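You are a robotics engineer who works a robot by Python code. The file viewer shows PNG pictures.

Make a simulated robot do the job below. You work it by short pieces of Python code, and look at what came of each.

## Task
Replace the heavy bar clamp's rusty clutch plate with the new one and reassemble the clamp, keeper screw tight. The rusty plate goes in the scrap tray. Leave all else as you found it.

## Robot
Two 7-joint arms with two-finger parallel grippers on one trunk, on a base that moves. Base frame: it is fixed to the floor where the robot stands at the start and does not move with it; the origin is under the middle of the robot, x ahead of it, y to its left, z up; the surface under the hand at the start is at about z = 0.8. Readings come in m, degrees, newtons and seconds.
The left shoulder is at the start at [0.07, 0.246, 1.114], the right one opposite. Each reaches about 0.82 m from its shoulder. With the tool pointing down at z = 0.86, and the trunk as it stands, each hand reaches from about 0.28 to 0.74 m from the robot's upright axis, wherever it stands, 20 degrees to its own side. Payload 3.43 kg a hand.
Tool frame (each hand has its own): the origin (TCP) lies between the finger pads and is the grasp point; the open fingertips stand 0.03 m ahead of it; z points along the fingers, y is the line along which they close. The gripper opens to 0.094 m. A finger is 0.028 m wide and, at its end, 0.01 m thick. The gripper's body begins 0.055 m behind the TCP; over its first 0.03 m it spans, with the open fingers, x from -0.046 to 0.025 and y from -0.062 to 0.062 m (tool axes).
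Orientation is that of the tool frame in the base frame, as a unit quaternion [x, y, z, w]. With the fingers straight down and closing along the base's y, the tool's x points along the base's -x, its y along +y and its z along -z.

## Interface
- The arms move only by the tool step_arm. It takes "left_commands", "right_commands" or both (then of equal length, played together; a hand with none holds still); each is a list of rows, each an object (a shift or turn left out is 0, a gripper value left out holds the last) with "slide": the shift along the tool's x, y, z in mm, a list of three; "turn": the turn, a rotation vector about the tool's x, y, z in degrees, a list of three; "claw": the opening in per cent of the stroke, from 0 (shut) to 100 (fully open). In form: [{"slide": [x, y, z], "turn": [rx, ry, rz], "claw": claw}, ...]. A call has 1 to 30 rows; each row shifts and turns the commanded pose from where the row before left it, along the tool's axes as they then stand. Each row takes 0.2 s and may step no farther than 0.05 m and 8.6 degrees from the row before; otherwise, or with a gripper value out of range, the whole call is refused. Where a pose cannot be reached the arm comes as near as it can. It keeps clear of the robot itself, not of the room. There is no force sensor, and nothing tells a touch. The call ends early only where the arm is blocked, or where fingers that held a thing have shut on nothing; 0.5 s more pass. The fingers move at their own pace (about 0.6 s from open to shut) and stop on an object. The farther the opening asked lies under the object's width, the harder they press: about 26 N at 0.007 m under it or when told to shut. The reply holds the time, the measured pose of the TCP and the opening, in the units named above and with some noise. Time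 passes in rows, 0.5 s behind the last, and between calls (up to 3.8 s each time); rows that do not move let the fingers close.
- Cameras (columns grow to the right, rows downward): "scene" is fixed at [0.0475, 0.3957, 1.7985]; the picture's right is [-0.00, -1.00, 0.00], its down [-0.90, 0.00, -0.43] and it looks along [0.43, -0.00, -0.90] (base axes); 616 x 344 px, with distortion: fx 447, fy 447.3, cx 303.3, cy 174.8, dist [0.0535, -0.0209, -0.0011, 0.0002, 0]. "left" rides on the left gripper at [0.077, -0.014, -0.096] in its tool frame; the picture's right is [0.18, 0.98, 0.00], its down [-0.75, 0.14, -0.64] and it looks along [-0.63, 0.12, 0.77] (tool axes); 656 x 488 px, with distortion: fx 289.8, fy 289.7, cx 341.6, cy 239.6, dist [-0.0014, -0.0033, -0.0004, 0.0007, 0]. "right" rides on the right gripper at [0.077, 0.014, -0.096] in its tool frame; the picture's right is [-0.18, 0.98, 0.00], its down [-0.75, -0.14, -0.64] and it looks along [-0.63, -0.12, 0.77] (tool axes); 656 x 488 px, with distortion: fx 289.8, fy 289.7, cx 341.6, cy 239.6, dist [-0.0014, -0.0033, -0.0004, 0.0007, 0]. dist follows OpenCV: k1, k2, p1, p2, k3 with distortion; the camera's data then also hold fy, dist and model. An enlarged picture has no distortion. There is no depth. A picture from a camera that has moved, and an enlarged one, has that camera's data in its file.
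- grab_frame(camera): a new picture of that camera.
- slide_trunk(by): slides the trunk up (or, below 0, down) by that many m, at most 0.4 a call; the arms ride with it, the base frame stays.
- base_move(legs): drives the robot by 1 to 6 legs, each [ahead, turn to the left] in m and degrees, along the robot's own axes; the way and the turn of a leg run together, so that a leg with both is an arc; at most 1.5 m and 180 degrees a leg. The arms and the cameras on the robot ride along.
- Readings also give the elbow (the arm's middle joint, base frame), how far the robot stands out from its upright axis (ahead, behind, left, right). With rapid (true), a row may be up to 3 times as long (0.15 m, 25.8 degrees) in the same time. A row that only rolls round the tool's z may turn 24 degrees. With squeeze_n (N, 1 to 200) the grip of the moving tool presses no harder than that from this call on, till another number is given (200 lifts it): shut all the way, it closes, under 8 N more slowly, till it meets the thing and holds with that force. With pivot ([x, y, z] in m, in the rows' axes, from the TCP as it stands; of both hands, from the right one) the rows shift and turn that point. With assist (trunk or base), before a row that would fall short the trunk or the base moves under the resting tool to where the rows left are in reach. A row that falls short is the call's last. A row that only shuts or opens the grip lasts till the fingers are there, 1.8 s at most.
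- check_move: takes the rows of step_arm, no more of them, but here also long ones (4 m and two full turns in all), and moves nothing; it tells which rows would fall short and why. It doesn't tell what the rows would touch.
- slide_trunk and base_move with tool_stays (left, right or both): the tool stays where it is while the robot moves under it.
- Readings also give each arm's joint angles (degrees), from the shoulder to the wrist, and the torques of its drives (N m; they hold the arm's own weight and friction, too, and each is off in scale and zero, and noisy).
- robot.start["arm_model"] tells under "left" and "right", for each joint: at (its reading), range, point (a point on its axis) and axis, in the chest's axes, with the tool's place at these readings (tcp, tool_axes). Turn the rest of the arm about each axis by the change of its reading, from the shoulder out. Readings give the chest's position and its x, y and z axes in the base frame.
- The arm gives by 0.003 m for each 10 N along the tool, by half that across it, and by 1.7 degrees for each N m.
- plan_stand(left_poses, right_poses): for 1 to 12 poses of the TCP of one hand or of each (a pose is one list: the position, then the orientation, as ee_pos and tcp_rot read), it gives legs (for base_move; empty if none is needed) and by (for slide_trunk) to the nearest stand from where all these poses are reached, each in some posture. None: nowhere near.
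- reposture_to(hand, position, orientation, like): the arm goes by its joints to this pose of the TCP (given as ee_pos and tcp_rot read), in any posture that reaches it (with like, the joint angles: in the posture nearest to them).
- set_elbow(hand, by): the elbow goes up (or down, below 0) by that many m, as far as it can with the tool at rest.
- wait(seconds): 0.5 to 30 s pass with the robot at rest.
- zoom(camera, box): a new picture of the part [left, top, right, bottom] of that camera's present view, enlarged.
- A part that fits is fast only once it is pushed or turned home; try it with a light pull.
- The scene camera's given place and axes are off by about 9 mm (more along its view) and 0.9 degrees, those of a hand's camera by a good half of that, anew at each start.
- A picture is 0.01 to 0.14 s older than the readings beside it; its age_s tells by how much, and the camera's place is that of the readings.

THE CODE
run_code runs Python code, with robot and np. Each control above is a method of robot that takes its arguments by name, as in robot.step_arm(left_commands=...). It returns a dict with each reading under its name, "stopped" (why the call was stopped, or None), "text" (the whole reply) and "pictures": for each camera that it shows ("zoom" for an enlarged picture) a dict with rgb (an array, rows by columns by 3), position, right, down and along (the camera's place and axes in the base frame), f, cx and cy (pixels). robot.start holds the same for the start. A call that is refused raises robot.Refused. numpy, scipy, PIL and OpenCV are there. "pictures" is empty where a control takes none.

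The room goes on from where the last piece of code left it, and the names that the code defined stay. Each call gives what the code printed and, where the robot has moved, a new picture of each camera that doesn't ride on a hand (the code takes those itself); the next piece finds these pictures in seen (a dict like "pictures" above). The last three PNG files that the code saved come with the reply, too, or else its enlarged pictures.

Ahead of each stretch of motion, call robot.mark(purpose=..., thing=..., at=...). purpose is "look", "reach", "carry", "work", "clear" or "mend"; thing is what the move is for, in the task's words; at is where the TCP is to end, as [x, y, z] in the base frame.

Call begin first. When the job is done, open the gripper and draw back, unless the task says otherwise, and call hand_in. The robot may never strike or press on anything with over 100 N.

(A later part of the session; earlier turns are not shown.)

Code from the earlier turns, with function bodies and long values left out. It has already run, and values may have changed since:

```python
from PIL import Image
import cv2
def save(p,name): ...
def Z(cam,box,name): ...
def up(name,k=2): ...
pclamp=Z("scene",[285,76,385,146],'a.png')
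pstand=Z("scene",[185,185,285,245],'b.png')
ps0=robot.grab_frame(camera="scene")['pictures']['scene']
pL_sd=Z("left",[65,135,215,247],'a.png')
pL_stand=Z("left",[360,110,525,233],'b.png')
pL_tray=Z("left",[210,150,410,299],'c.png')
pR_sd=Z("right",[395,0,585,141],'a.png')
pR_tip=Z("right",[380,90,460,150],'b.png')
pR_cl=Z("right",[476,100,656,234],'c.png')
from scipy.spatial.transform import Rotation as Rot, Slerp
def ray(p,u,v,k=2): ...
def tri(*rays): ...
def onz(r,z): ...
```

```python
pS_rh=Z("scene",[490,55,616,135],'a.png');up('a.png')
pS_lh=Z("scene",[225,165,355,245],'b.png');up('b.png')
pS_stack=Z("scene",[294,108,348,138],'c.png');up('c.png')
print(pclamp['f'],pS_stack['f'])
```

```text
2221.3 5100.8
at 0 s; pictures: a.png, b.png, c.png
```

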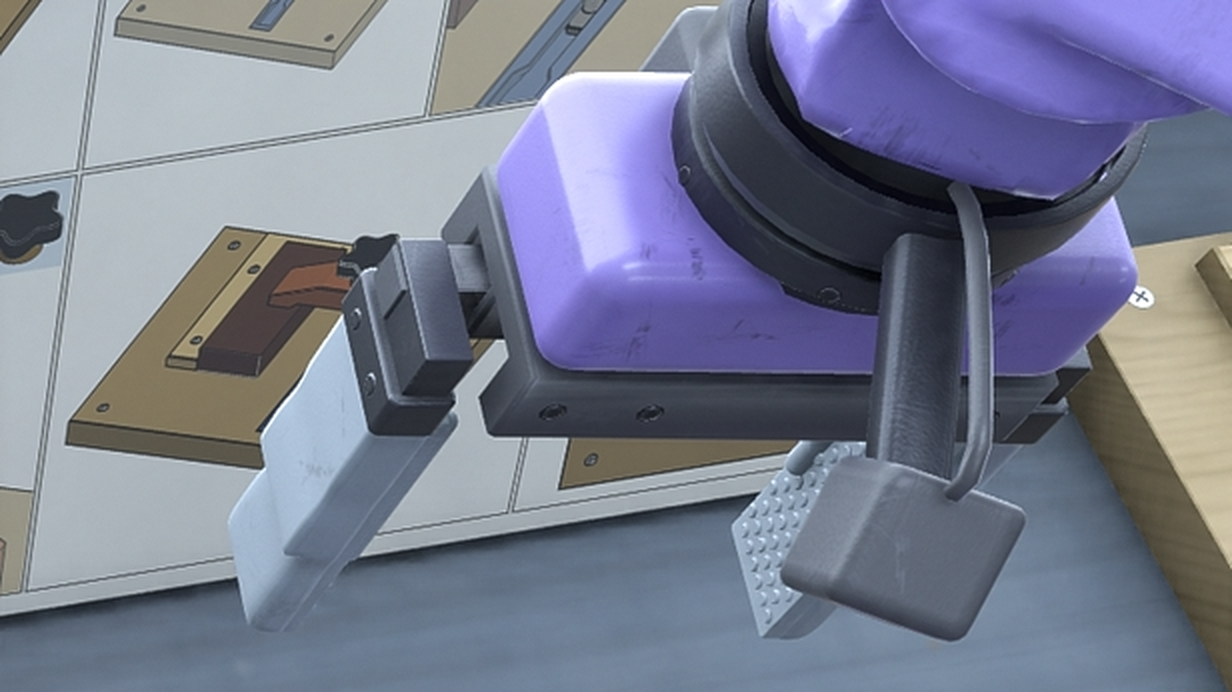

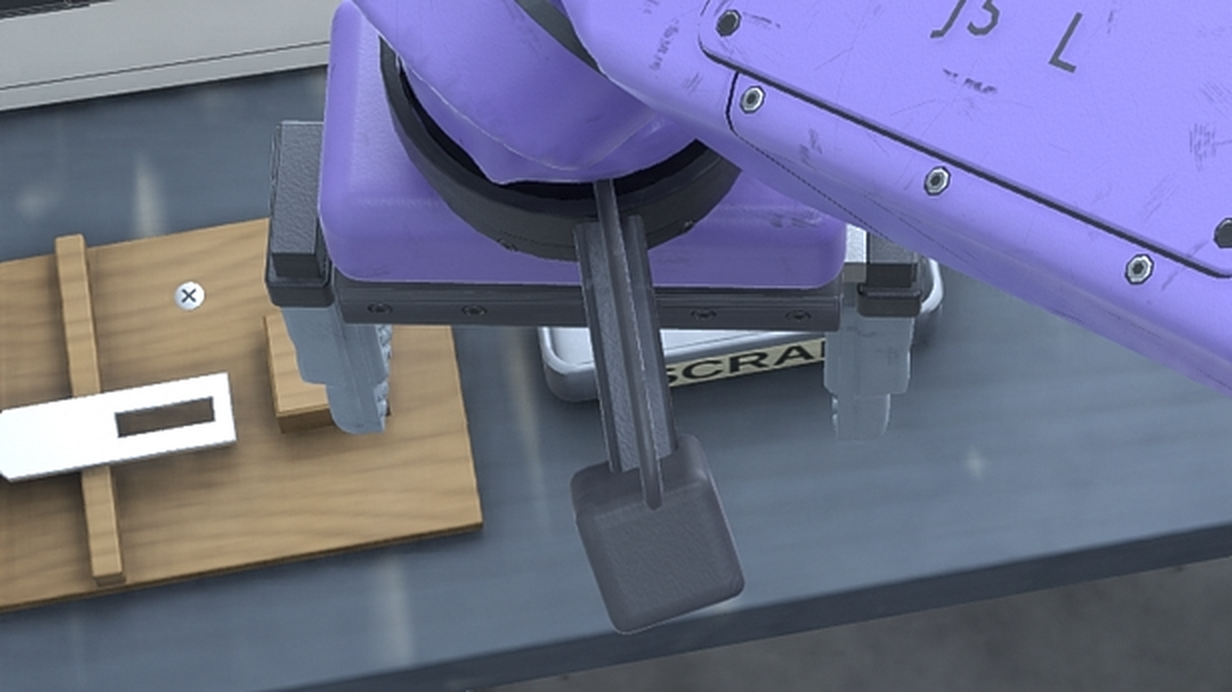

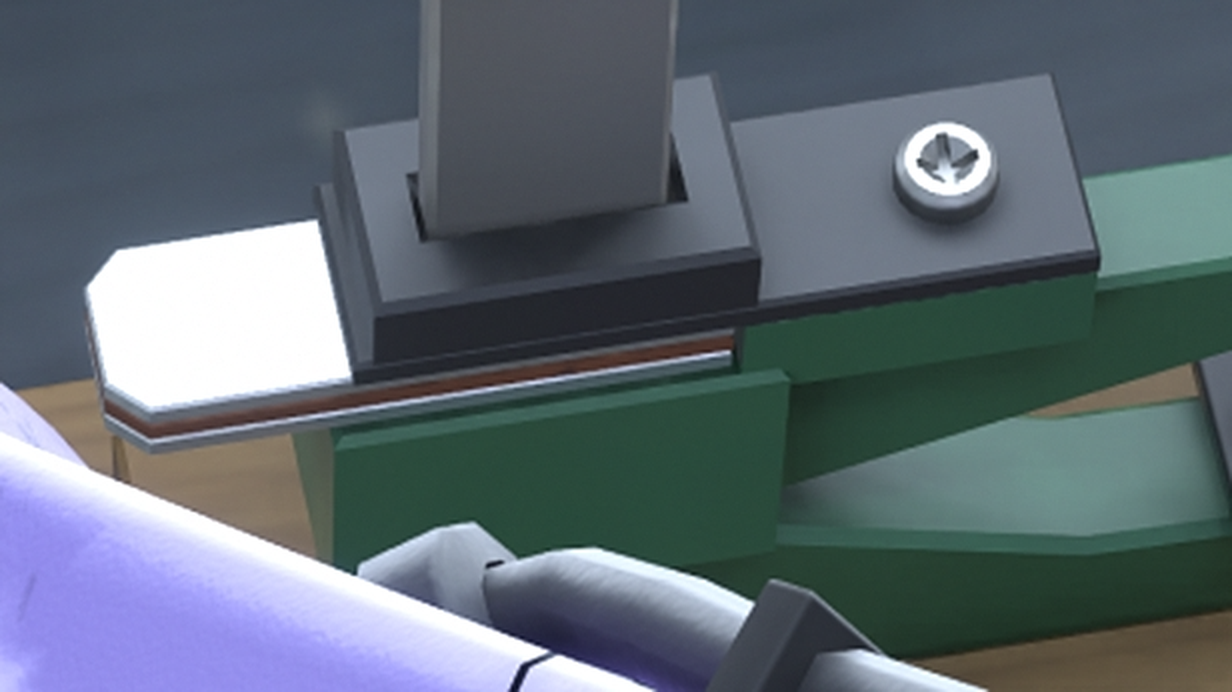

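```python
import time, pickle
def mosaic(cam,k=3,box=None):
    """undistorted high-res pinhole picture made of zoom tiles"""
    W,H=(616,344) if cam=='scene' else (656,488)
    f0,cx0,cy0=(447,303.3,174.8) if cam=='scene' else (289.8,341.6,239.6)
    l,t,r,b=box or (0,0,W,H)
    tw,th=W/k,H/k
    nx=max(1,int(np.ceil((r-l-tw)/(tw-4)-1e-6))+1); ny=max(1,int(np.ceil((b-t-th)/(th-4)-1e-6))+1)
    f=f0*k; cx=(cx0-l)*k; cy=(cy0-t)*k
    ow,oh=int((r-l)*k),int((b-t)*k)
    acc=np.zeros((oh,ow,3),np.float32); w=np.zeros((oh,ow),np.float32)
    for y0 in (np.linspace(t,b-th,ny) if ny>1 else [min(max(0,(t+b-th)/2),H-th)]):
        for x0 in (np.linspace(l,r-tw,nx) if nx>1 else [min(max(0,(l+r-tw)/2),W-tw)]):
            p=robot.zoom(camera=cam,box=[int(round(x0)),int(round(y0)),int(round(x0+tw)),int(round(y0+th))])['pictures']['zoom']
            s=f/p['f']; M=np.array([[s,0,cx-s*p['cx']],[0,s,cy-s*p['cy']]])
            hh,ww=p['rgb'].shape[:2]
            m=np.outer(np.minimum(np.arange(hh),np.arange(hh)[::-1]),np.minimum(np.arange(ww),np.arange(ww)[::-1])).astype(np.float32)**2
            mw=cv2.warpAffine(m,M,(ow,oh))
            acc+=cv2.warpAffine(p['rgb'].astype(np.float32),M,(ow,oh),flags=cv2.INTER_CUBIC,borderMode=cv2.BORDER_REPLICATE)*mw[...,None]; w+=mw
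    q={k_:np.array(p[k_]) for k_ in ('position','right','down','along')}
    q.update(rgb=np.clip(acc/np.maximum(w,1e-6)[...,None],0,255).astype(np.uint8),f=f,cx=cx,cy=cy,cam=cam)
    return q
t0=time.time()
V={}
V['L0']=mosaic('left'); print(time.time()-t0)
V['R0']=mosaic('right'); V['S0']=mosaic('scene'); print(time.time()-t0)
save(V['L0'],'a.png');save(V['R0'],'b.png');save(V['S0'],'c.png')
z=robot.grab_frame(camera='left'); print({k:v for k,v in z.items() if k!='pictures'})
print({k:v for k,v in robot.start.items() if k not in('pictures','arm_model','text')})
```

```text
10.044397354125977
25.941331148147583
{'stopped': None, 'text': 'taken', 'taken': ''}
{'stopped': None, 't': 0.0, 'left_ee_pos': [0.3443, 0.436, 1.0566], 'left_tcp_rot': [-0.002, 1.0, 0.0, -0.001], 'left_opening': 0.0943, 'left_joint angles': [169.6, -11.2, -42.0, 121.6, 37.0, -69.6, -31.1], 'left_joint torques': [7.74, -3.08, -1.85, -6.35, -0.07, 0.05, -0.01], 'left_elbow': [0.142, 0.2105, 1.3901], 'right_ee_pos': [0.489, 0.0013, 1.1312], 'right_tcp_rot': [0.0, 1.0, 0.0, 0.0], 'right_opening': 0.0938, 'right_joint angles': [152.6, -5.8, 37.0, 76.0, 16.2, -94.2, 66.4], 'right_joint torques': [13.16, 6.32, 1.75, -7.6, -0.11, 0.06, -0.1], 'right_elbow': [0.2212, -0.1985, 1.3566], 'trunk travel left (down, up)': [-0.694, 0.146], 'robot x, y, heading': [0.0001, -0.0007, -0.2], 'stands out': [0.547, 0.272, 0.498, 0.309], 'chest position': [-0.0003, 0.0001, 1.1134], 'chest axes': [[1.0, 0.0, -0.0001], [0.0, 1.0, -0.0001], [0.0001, 0.0001, 1.0]]}
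at 0 s; pictures: a.png, b.png, c.png
```

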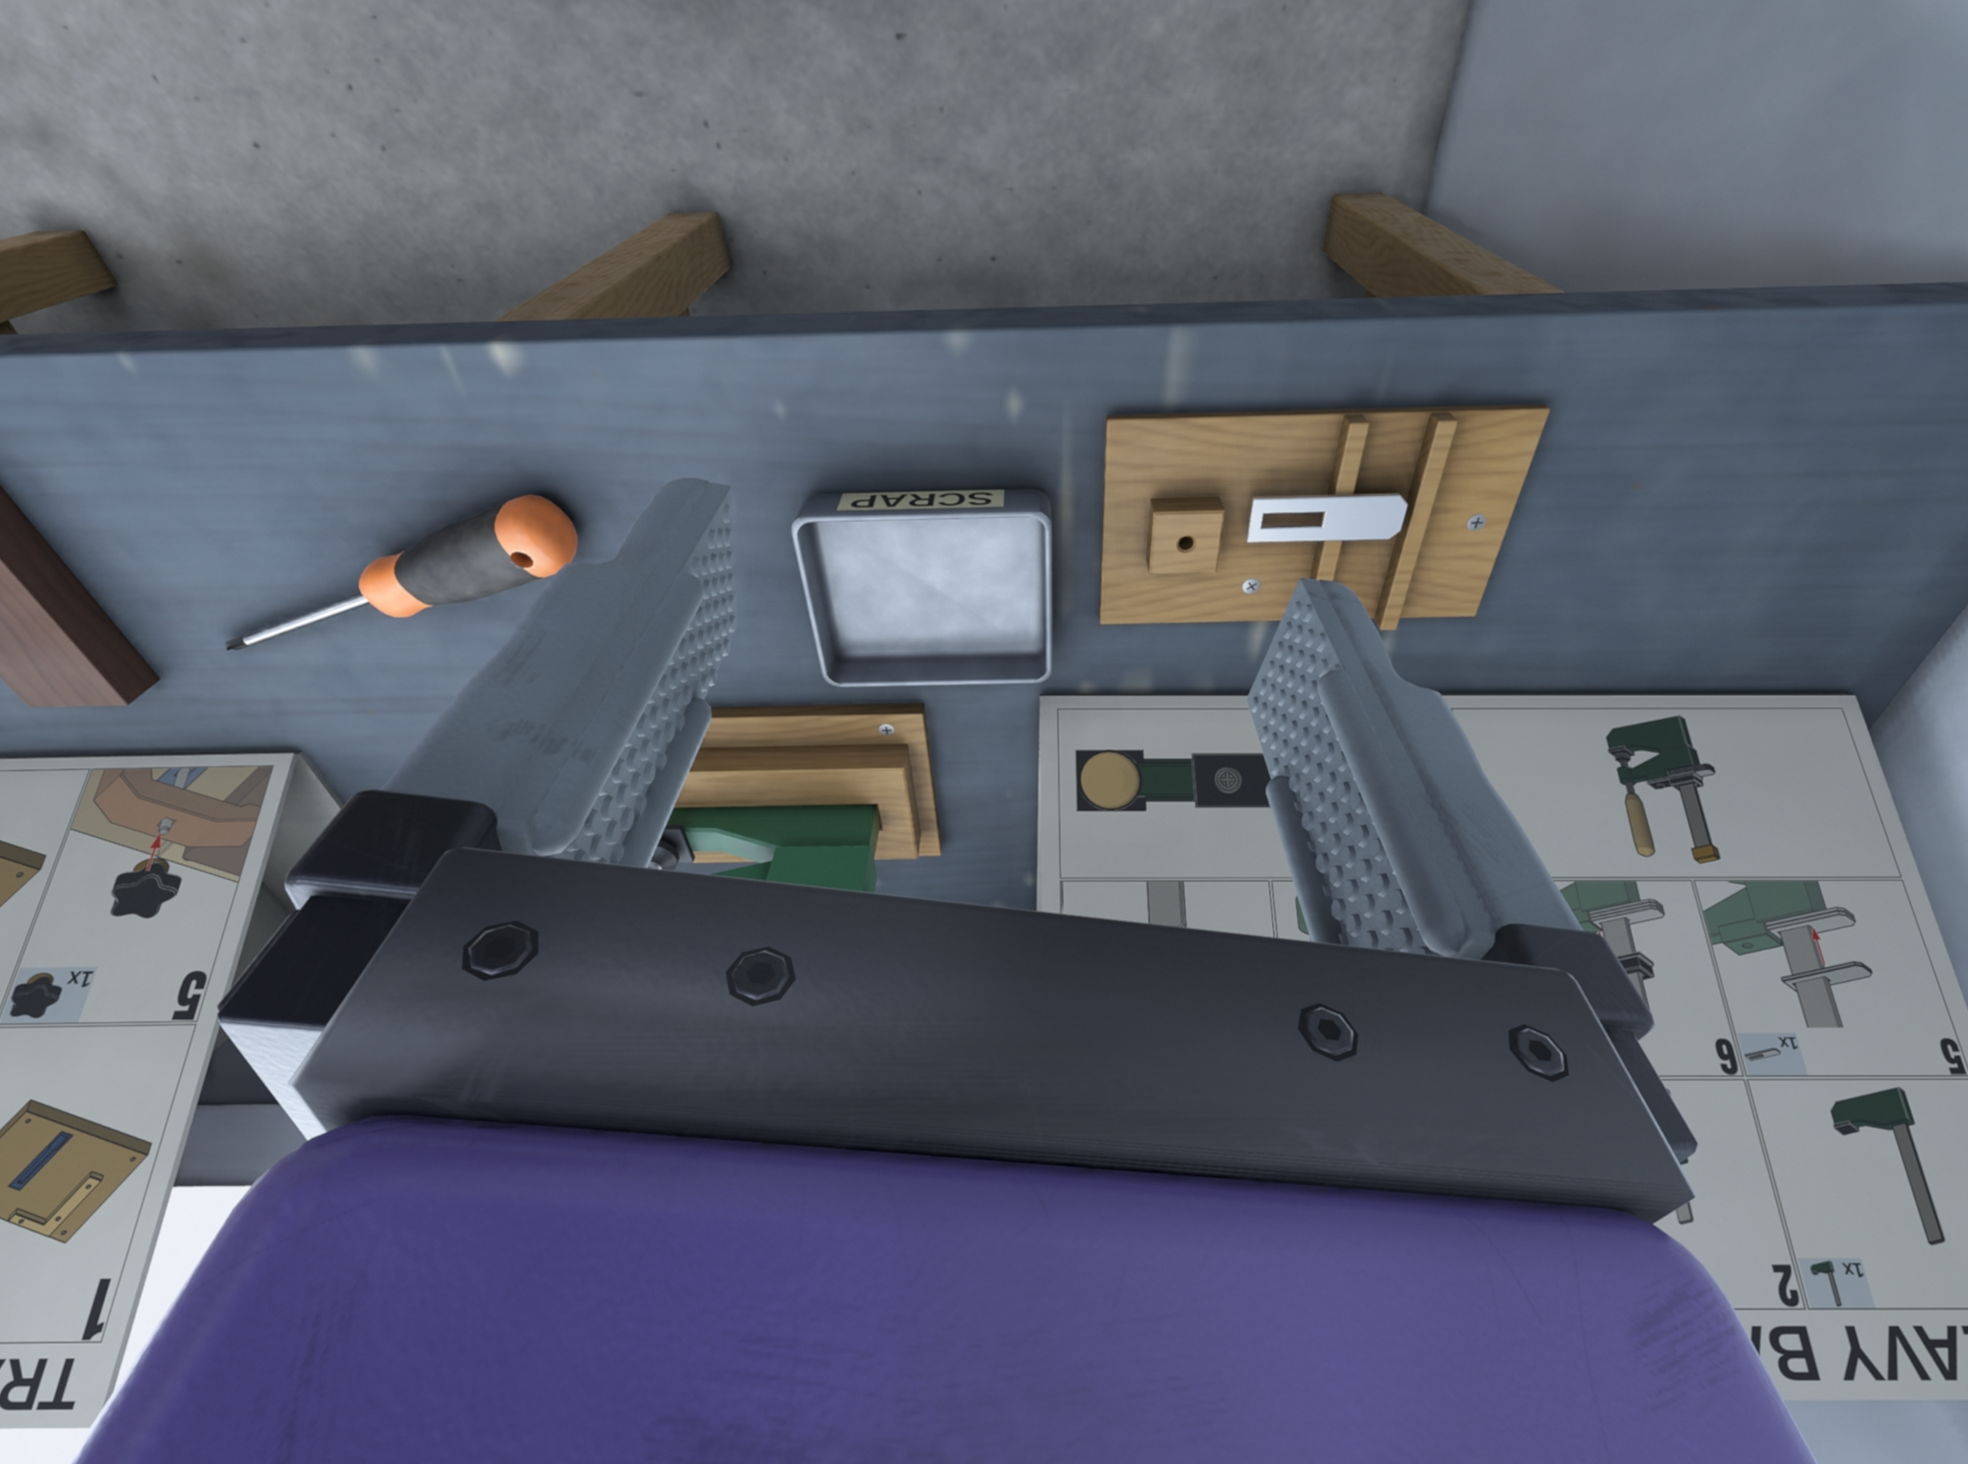

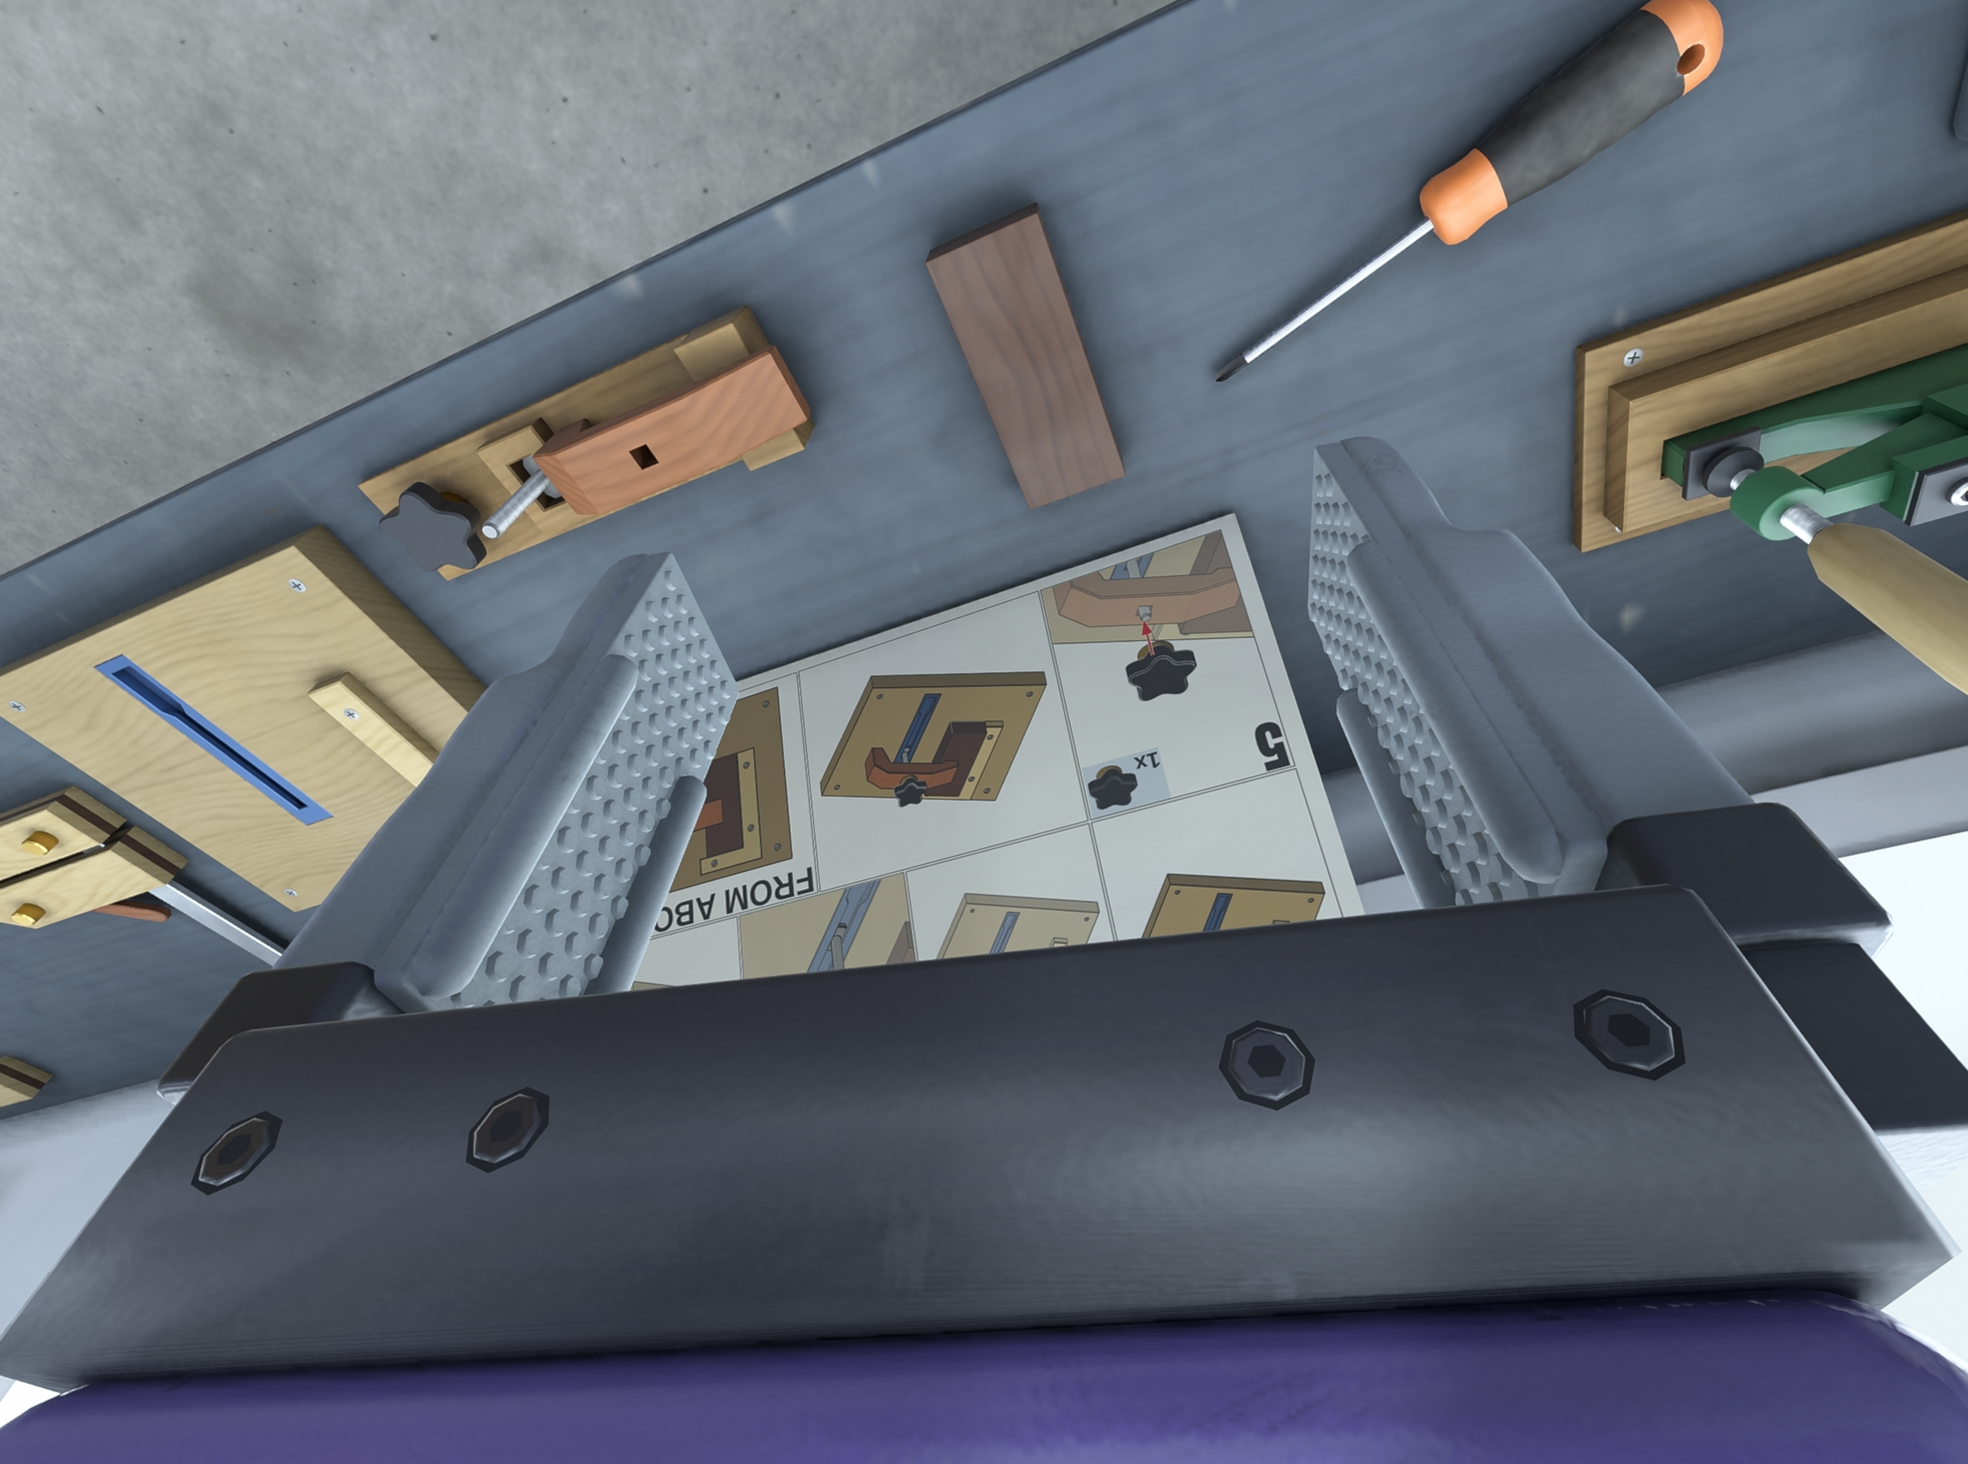

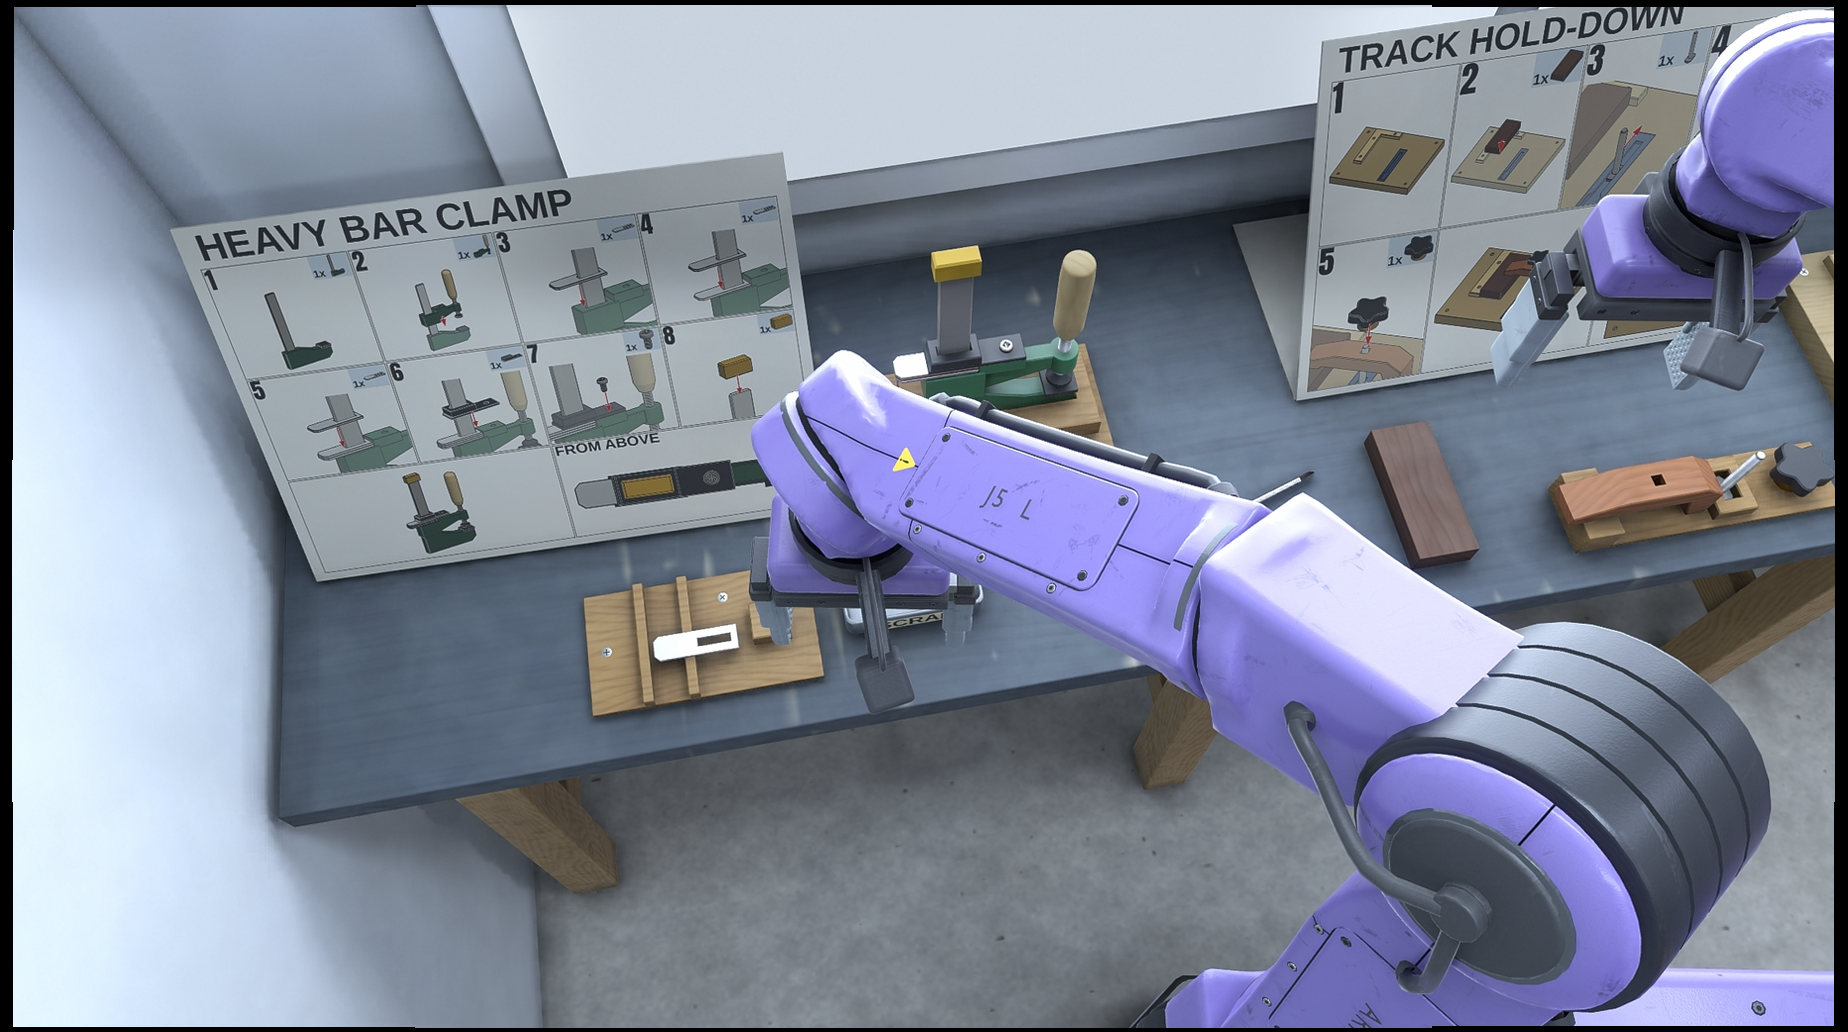

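```python
from scipy.optimize import least_squares
from scipy.sparse import lil_matrix
def camR(p): 
    M=np.array([p['right'],p['down'],p['along']]).T
    U,_,Vt=np.linalg.svd(M); return U@Vt
ST=dict(robot.start)
def tpose(h,r=None):
    r=r or ST; return np.array(r[h+'_ee_pos']),Rot.from_quat(r[h+'_tcp_rot']).as_matrix()
for h,v in (('left','L0'),('right','R0')):
    t,R=tpose(h); print(h,R.T@(V[v]['position']-t)); print((R.T@camR(V[v])).T)
def montage(items,name,r=30,k=5,cols=6):
    """items: (picture,u,v,label) in that picture's own px"""
    tiles=[]
    for p,u,v,lab in items:
        M=np.array([[k,0,r*k-k*u],[0,k,r*k-k*v]],float)
        t=cv2.warpAffine(p['rgb'],M,(2*r*k,2*r*k),flags=cv2.INTER_CUBIC)
        c=r*k
        for a,b in (((c-22,c),(c-7,c)),((c+7,c),(c+22,c)),((c,c-22),(c,c-7)),((c,c+7),(c,c+22))): cv2.line(t,a,b,(255,0,0),1)
        cv2.putText(t,lab,(3,14),cv2.FONT_HERSHEY_SIMPLEX,0.5,(255,255,0),1,cv2.LINE_AA)
        t[:,-1]=0;t[-1]=0
        tiles.append(t)
    while len(tiles)%cols: tiles.append(np.zeros_like(tiles[0]))
    Image.fromarray(np.vstack([np.hstack(tiles[i:i+cols]) for i in range(0,len(tiles),cols)])).save(name)
montage([(V['L0'],729,486,'L -y +x'),(V['L0'],734,621,'L -y -x'),(V['L0'],1301,578,'L +y +x'),(V['L0'],1248,700,'L +y -x'),
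(V['R0'],671,553,'R -y +x'),(V['R0'],738,690,'R -y -x'),(V['R0'],1314,446,'R +y +x'),(V['R0'],1308,605,'R +y -x')],'a.png',cols=4)
pf=Z('right',[170,170,280,252],'b.png');up('b.png')
```

```text
left [ 0.0767 -0.0136 -0.0951]
[[ 0.1788  0.9839  0.0015]
 [-0.754   0.138  -0.6423]
 [-0.6321  0.1137  0.7665]]
right [ 0.0771  0.0149 -0.0952]
[[-0.1841  0.9829 -0.0017]
 [-0.7534 -0.1423 -0.642 ]
 [-0.6312 -0.1169  0.7667]]
at 0 s; pictures: a.png, b.png
```

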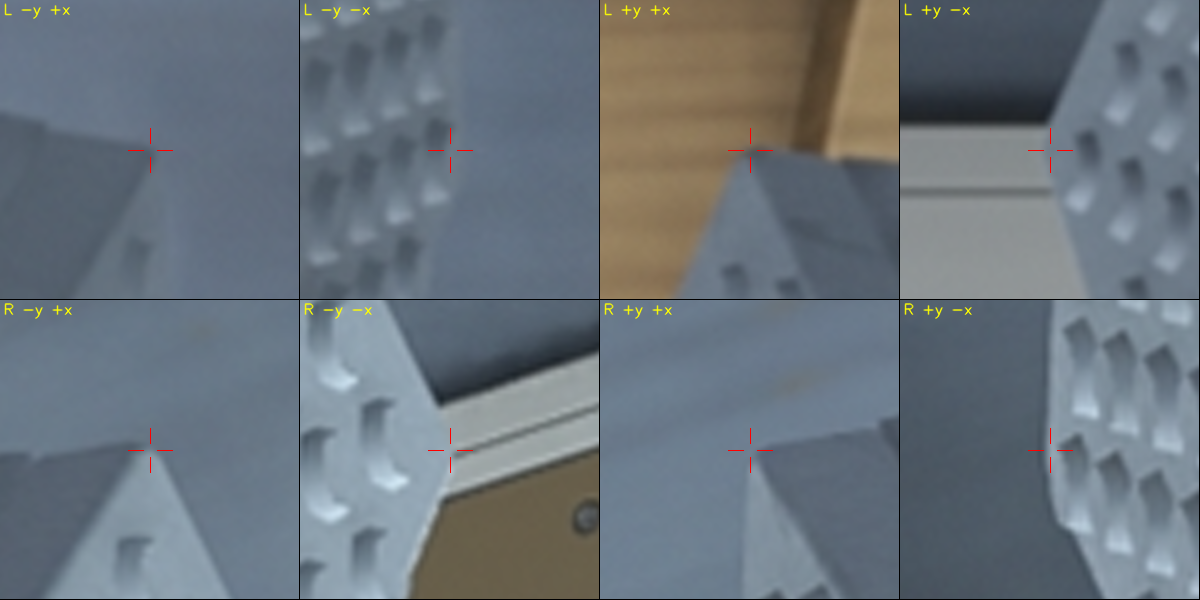

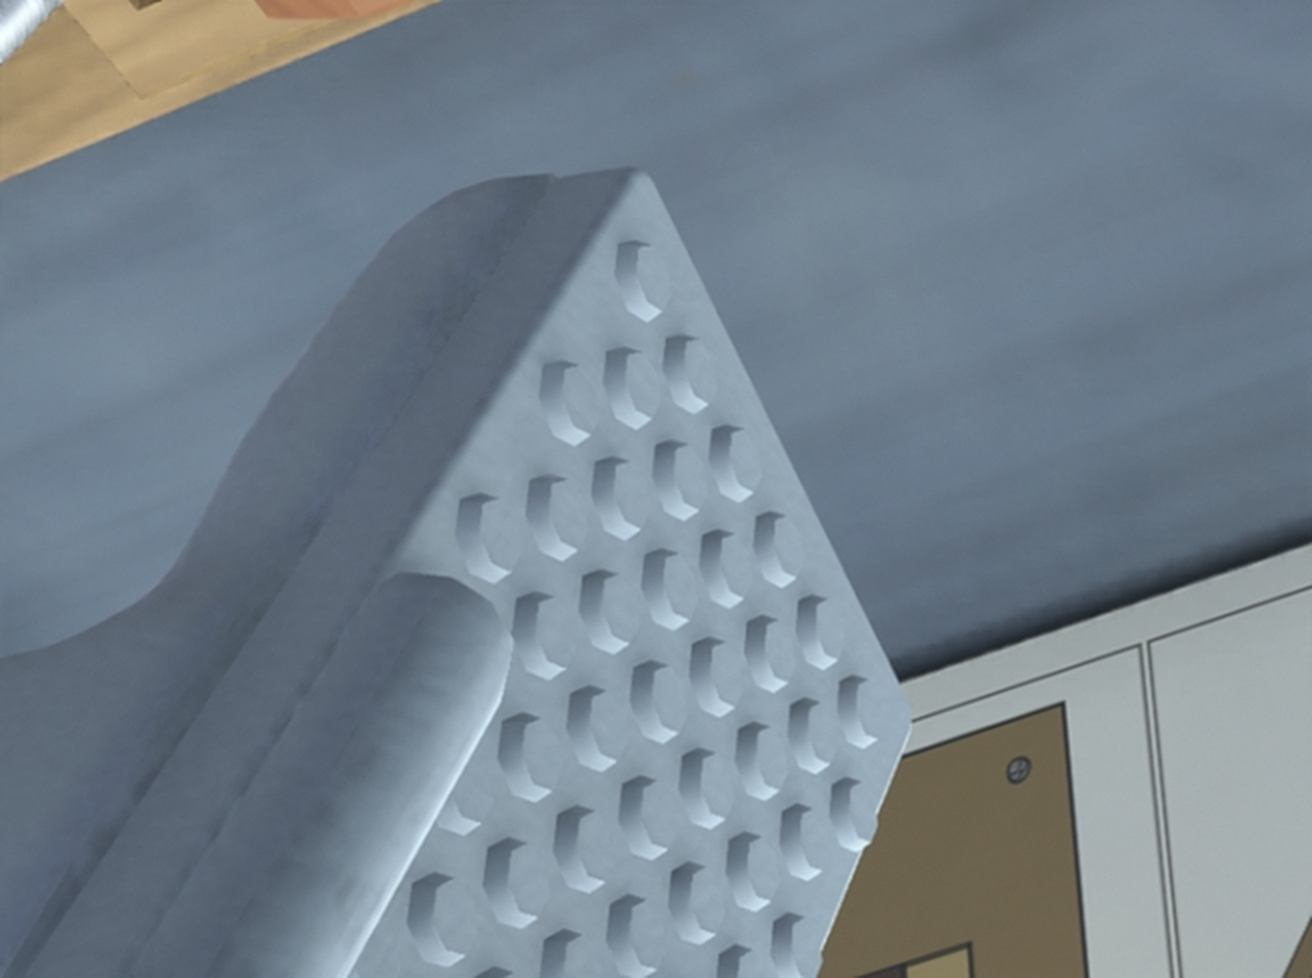

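```python
def nominal(h):
    s=1 if h=='left' else -1; a=np.radians(10.5); b=np.radians(40)
    right=np.array([s*np.sin(a),np.cos(a),0]); rad=np.array([np.cos(a),-s*np.sin(a),0])
    along=-rad*np.sin(b)+np.array([0,0,np.cos(b)]); down=np.cross(along,right)
    return rad*0.0783+np.array([0,0,-0.0957]),np.array([right,down,along]).T
NOM={h:nominal(h) for h in ('left','right')}
NOM['scene']=(np.array(ps0['position']),camR(ps0))
POSE={}   # pose name -> dict(hand,t,R,open)
def addpose(name,h,pic=None,r=None):
    r=r or ST; t,R=tpose(h,r); n=1
    if pic is not None:
        R2=camR(pic)@NOM[h][1].T; R=Rot.from_matrix([R,R2]).mean().as_matrix()
        t=(t+pic['position']-R2@NOM[h][0])/2; n=2
    POSE[name]=dict(hand=h,t=t,R=R,open=r[h+'_opening'],n=n,q=np.array(r[h+'_joint angles']))
addpose('L0','left',V['L0']);addpose('R0','right',V['R0'])
POSE['L0']['open']=POSE['R0']['open']=0.094
OBS=[]  # (view, point, x, y, sigma)
def ob(view,p,k,pts,sig=1.2):
    for n,(u,v) in pts.items():
        u=(u+0.5)/k-0.5; v=(v+0.5)/k-0.5
        OBS[:]=[o for o in OBS if not(o[0]==view and o[1]==n)]
        OBS.append((view,n,(u-p['cx'])/p['f'],(v-p['cy'])/p['f'],max(sig/(p['f']*k),2e-4)))
# gripper marks: name '@pose:mark'
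G0=np.array([0.014,0.03,0.0005,0.025,-0.064,0.026,0.041]); GS=np.array([0.0005,0.0003,0.0007,0.0005,0.005,0.005,0.005])
def mark_pt(m,g,op):
    if m[0]=='f':
        sy=1 if m[1]=='+' else -1; sx=1 if m[2]=='+' else -1
        return np.array([sx*g[0],sy*(op/2+g[2]),g[1]])
    sy=1 if m[1]=='+' else -1
    return np.array([g[3],sy*(g[5] if m[2]=='i' else g[6]),g[4]])
ob('L0',V['L0'],1,{'@L0:f-+':(730,485.5),'@L0:f++':(1300.5,577),'@L0:f+-':(1246.5,700),'@L0:s-o':(500,950),'@L0:s-i':(761,975),'@L0:s+i':(1328,1031),'@L0:s+o':(1539,1052)})
ob('R0',V['R0'],1,{'@R0:f-+':(671,550.5),'@R0:f--':(739.5,690),'@R0:f++':(1313.5,446),'@R0:s-o':(236,1152),'@R0:s-i':(508,1129),'@R0:s+i':(1267,1064),'@R0:s+o':(1630,1034)})
ob('S',pS_rh,2,{'@R0:s+o':(553,412),'@R0:s+i':(650,413),'@R0:f-+':(761,637),'@R0:f--':(731,527)},2)
ob('S',pS_lh,2,{'@L0:s+o':(380,309),'@L0:s+i':(473,311),'@L0:s-i':(704,314),'@L0:s-o':(798,316)},2)
ob('L0',pL_sd,2,{'sd_tip':(108,712),'sd_joint':(163,684),'sd_hole':(957,451)},4)
ob('R0',pR_tip,2,{'sd_tip':(418,604),'sd_joint':(578,482)},4)
ob('R0',pR_sd,2,{'sd_hole':(1156,146)},3)
ob('L0',pL_stand,2,{'st_s1':(1050,509),'st_s2':(454,678),'np_fr':(444,561),'np_nr':(461,448),'np_nl':(848,437),'np_fl':(818,553),'st_nl':(1244,208),'st_fl':(1048,757),'st_nr':(73,239),'st_fr':(54,778),'r2_n':(972,240),'r2_f':(816,793),'r1_n':(740,246)},2)
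ob('S',pstand,2,{'st_s1':(235,375),'st_s2':(681,162),'np_fr':(732,266),'np_nr':(744,356),'np_nl':(443,408),'np_fl':(432,317),'st_nl':(181,620),'st_fl':(146,168),'st_nr':(1072,465),'r2_n':(396,567),'r2_f':(351,113),'r1_n':(572,536),'r1_f':(520,85)},2)
ob('R0',pR_cl,2,{'k_fr':(1161,551),'k_nr':(1196,430),'pad_nr':(631,372),'pad_nl':(801,317),'cb_fr':(370,614),'cb_nr':(378,134),'cb_s1':(494,146),'cblk_nr':(487,252)},2.5)
ob('S',pclamp,2,{'k_fr':(667,346),'k_nr':(686,424),'pad_nr':(858,532),'pad_nl':(751,549),'cb_fr':(882,379),'cblk_nr':(934,637)},2.5)
ob('R0',V['R0'],1,{'br_nl':(1036,210),'br_nr':(927,262),'br_fl':(1125,473),'br_fr':(1030,508),'tb_bl':(1235,514),'tb_5':(1296,769),'tb_x':(1090,822),'bolt':(490,531),'sq':(644,457)},1.5)
ob('S',V['S0'],1,{'br_fl':(1371,431),'br_fr':(1428,422),'br_nl':(1423,558),'br_nr':(1478,549),'tb_bl':(1295,400),'sd_tip':(1313,472),'hb_bl':(317,581),'tb_5':(1318,246),'tb_x':(1439,229),'bolt':(1759,456),'sq':(1658,480),'hb_in_bl':(326,569),'hb_scr':(711,477),'hb_x':(387,360)},1.5)
ob('L0',V['L0'],1,{'br_fl':(128,703),'br_fr':(24,706),'tb_bl':(297,754),'hb_bl':(1856,696),'tb_5':(196,1022),'hb_in_bl':(1844,708),'hb_scr':(1228,780),'hb_x':(1744,1078)},1.5)
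FLAT=[['st_s1','st_s2','st_nl','st_fl','st_nr','st_fr'],['np_fr','np_nr','np_nl','np_fl'],['r2_n','r2_f','r1_n','r1_f'],['br_nl','br_nr','br_fl','br_fr'],['cb_fr','cb_nr','cb_s1'],['k_fr','k_nr'],['pad_nr','pad_nl'],['tb_bl','hb_bl']]
PT={}; CAL={'left':np.zeros(6),'right':np.zeros(6),'scene':np.zeros(6),'g':G0.copy()}; DP={}
def rv(v): return cv2.Rodrigues(np.asarray(v,float))[0]
def mount(h,c=None):
    c=CAL[h] if c is None else c
    return NOM[h][0]+NOM[h][1]@c[:3],NOM[h][1]@rv(c[3:])
def tool_of(name,d=None):
    P=POSE[name]; d=DP.get(name,np.zeros(6)) if d is None else d
    return P['t']+d[:3],rv(d[3:])@P['R']
def cam_of(view):
    if view=='S': return mount('scene')
    t,R=tool_of(view); m,M=mount(POSE[view]['hand']); return t+R@m,R@M
def vray(view,p,u,v,k=1):
    u=(u+0.5)/k-0.5; v=(v+0.5)/k-0.5
    o,R=cam_of(view); d=R@np.array([(u-p['cx'])/p['f'],(v-p['cy'])/p['f'],1]); return o,d/np.linalg.norm(d)
def vproj(view,p,X,k=1):
    o,R=cam_of(view); c=(np.asarray(X)-o)@R
    return (np.stack([c[...,0]/c[...,2]*p['f']+p['cx'],c[...,1]/c[...,2]*p['f']+p['cy']],-1)+0.5)*k-0.5
def bundle(verbose=True):
    global COV
    cnt={}
    for o in OBS:
        if o[1][0]!='@': cnt[o[1]]=cnt.get(o[1],0)+1
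    flat={n for g in FLAT for n in g}
    names=[n for n in cnt if cnt[n]>1 or n in flat]
    obs=[o for o in OBS if o[1][0]=='@' or o[1] in set(names)]
    for n in names:
        if n not in PT:
            rs=[]
            for o in obs:
                if o[1]==n:
                    c,R=cam_of(o[0]); d=R@np.array([o[2],o[3],1]); rs.append((c,d/np.linalg.norm(d)))
            PT[n]=tri(*rs)[0] if len(rs)>1 else onz(rs[0],0.82)
    poses=list(POSE); views=['S']+poses; o0=25+6*len(poses)
    x0=np.concatenate([CAL['left'],CAL['right'],CAL['scene'],CAL['g']]+[DP.get(p,np.zeros(6)) for p in poses]+[PT[n] for n in names])
    ni={n:i for i,n in enumerate(names)}
    vi=np.array([views.index(o[0]) for o in obs]); pi=np.array([ni.get(o[1],0) for o in obs]); uv=np.array([o[2:4] for o in obs]); sg=np.array([o[4] for o in obs])
    mk=[(i,o[1][1:].split(':')) for i,o in enumerate(obs) if o[1][0]=='@']
    sh=np.array([.004]*3+[np.radians(.5)]*3); ss=np.array([.007,.007,.012]+[np.radians(.8)]*3); sp=np.array([.0004]*3+[np.radians(.1)]*3)
    fl=[[ni[n] for n in g if n in ni] for g in FLAT]
    def res(x):
        m={'left':mount('left',x[:6]),'right':mount('right',x[6:12])}; g=x[18:25]
        T={p:tool_of(p,x[25+6*i:31+6*i]) for i,p in enumerate(poses)}
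        C=[mount('scene',x[12:18])]+[(T[p][0]+T[p][1]@m[POSE[p]['hand']][0],T[p][1]@m[POSE[p]['hand']][1]) for p in poses]
        Co=np.array([c[0] for c in C]);CR=np.array([c[1] for c in C])
        P=x[o0:].reshape(-1,3); X=P[pi].copy()
        for i,(p,k_) in mk: X[i]=T[p][0]+T[p][1]@mark_pt(k_,g,POSE[p]['open'])
        c=np.einsum('ni,nij->nj',X-Co[vi],CR[vi])
        r=((c[:,:2]/c[:,2:]-uv)/sg[:,None])
        a=np.linalg.norm(r,axis=1,keepdims=True)+1e-9; r=r*np.sqrt(np.log1p(a**2/9)*9)/a
        return np.concatenate([r.ravel(),x[:6]/sh,x[6:12]/sh,x[12:18]/ss,(g-G0)/GS]+[x[25+6*i:31+6*i]/sp*np.sqrt(POSE[p]['n']) for i,p in enumerate(poses)]+[(P[f,2]-P[f,2].mean())/0.0003 for f in fl if len(f)>1])
    s=least_squares(res,x0,method='lm',x_scale=1e-3,max_nfev=60*len(x0)); x=s.x
    CAL.update(left=x[:6],right=x[6:12],scene=x[12:18],g=x[18:25])
    for i,p in enumerate(poses): DP[p]=x[25+6*i:31+6*i]
    for n in names: PT[n]=x[o0+3*ni[n]:o0+3*ni[n]+3]
    sd=np.sqrt(np.diag(np.linalg.pinv(s.jac.T@s.jac))); COV={n:sd[o0+3*ni[n]:o0+3*ni[n]+3] for n in names}
    r=np.linalg.norm(s.fun[:2*len(obs)].reshape(-1,2),axis=1)
    if verbose:
        print('cost',round(s.cost,1),'dof',len(s.fun)-len(x),'bad',[(obs[i][0],obs[i][1],round(r[i],1)) for i in np.argsort(-r)[:8] if r[i]>2.5])
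        u=np.array([1e3]*3+[57.3]*3)
        for i,h in enumerate(('left','right','scene')): print(h,(CAL[h]*u).round(2),'+-',(sd[6*i:6*i+6]*u).round(2))
        print('g',(CAL['g']*1e3).round(2))
bundle()
for n in PT: print(n,PT[n],(COV[n]*1e3).round(1))
```

```text
cost 25.5 dof 111 bad []
left [ 2.72  0.2  -6.53  0.18 -0.27  0.43] +- [0.15 0.6  0.88 0.19 0.07 0.06]
right [ 3.61  0.26 10.7  -0.16  0.36 -0.5 ] +- [0.15 0.54 0.83 0.19 0.08 0.06]
scene [-1.24  6.73 -0.25  0.59 -1.05 -0.96] +- [1.26 2.88 1.28 0.2  0.09 0.05]
g [ 13.78  29.98   0.97  24.71 -64.57  21.59  39.42]
sd_tip [0.5737 0.0816 0.8072] [1.3 0.6 1.4]
sd_joint [0.5649 0.0948 0.8092] [1.3 0.6 1.4]
sd_hole [0.4797 0.247  0.8324] [1.2 0.6 1.3]
st_s1 [0.4048 0.6528 0.8046] [1.1 1.1 1.8]
st_s2 [0.4534 0.5655 0.8046] [1.2 0.9 1.8]
np_fr [0.4254 0.551  0.8177] [1.2 0.9 2. ]
np_nr [0.406  0.547  0.8177] [1.1 0.8 2. ]
np_nl [0.3936 0.6067 0.8177] [1.1 1.1 2. ]
np_fl [0.4133 0.6109 0.8177] [1.2 1.1 2. ]
st_nl [0.3527 0.6571 0.8045] [1.1 1.2 1.8]
st_fl [0.4503 0.677  0.8046] [1.2 1.2 1.8]
st_nr [0.3887 0.4808 0.8046] [1.1 0.6 1.8]
st_fr [0.4863 0.5006 0.8046] [1.4 0.7 1.8]
r2_n [0.362  0.6134 0.8133] [1.1 1.1 1.9]
r2_f [0.4598 0.6336 0.8134] [1.3 1.1 1.9]
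r1_n [0.369  0.5791 0.8133] [1.1 0.9 1.9]
r1_f [0.4665 0.5989 0.8133] [1.3 1.  1.9]
k_fr [0.6383 0.3314 0.9097] [1.3 0.7 1.3]
k_nr [0.6164 0.3271 0.9097] [1.2 0.7 1.3]
pad_nr [0.6247 0.2801 0.8491] [1.4 0.7 1.4]
pad_nl [0.619  0.307  0.8491] [1.4 0.7 1.4]
cb_fr [0.6948 0.2677 0.8114] [1.7 0.8 1.8]
cb_nr [0.5878 0.2455 0.8114] [1.5 1.  1.9]
cb_s1 [0.5939 0.2675 0.8114] [1.5 1.1 1.9]
cblk_nr [0.6058 0.2599 0.8302] [1.5 0.7 1.6]
br_nl [0.4876 0.0104 0.8231] [1.2 0.7 1.5]
br_nr [ 0.4982 -0.0366  0.823 ] [1.2 0.8 1.5]
br_fl [0.6042 0.0353 0.8229] [1.4 0.8 1.5]
br_fr [ 0.6139 -0.0139  0.8232] [1.4 0.9 1.5]
tb_bl [0.6446 0.0894 0.8052] [1.5 0.8 1.6]
tb_5 [0.7134 0.0936 0.9258] [1.4 0.7 1.5]
tb_x [ 0.7313 -0.0043  0.9275] [3.4 1.1 3.4]
bolt [ 0.5617 -0.2495  0.867 ] [3.9 6.3 8.5]
sq [ 0.5466 -0.1743  0.852 ] [3.4 4.6 8.3]
hb_bl [0.4613 0.8946 0.8052] [1.4 2.  1.6]
hb_in_bl [0.4661 0.8858 0.8122] [1.7 2.8 2.6]
hb_scr [0.5419 0.5767 0.8426] [3.  1.7 3.9]
hb_x [0.5705 0.8019 0.9631] [1.7 2.  1.7]
at 0 s; pictures: none, as the robot has not moved
```

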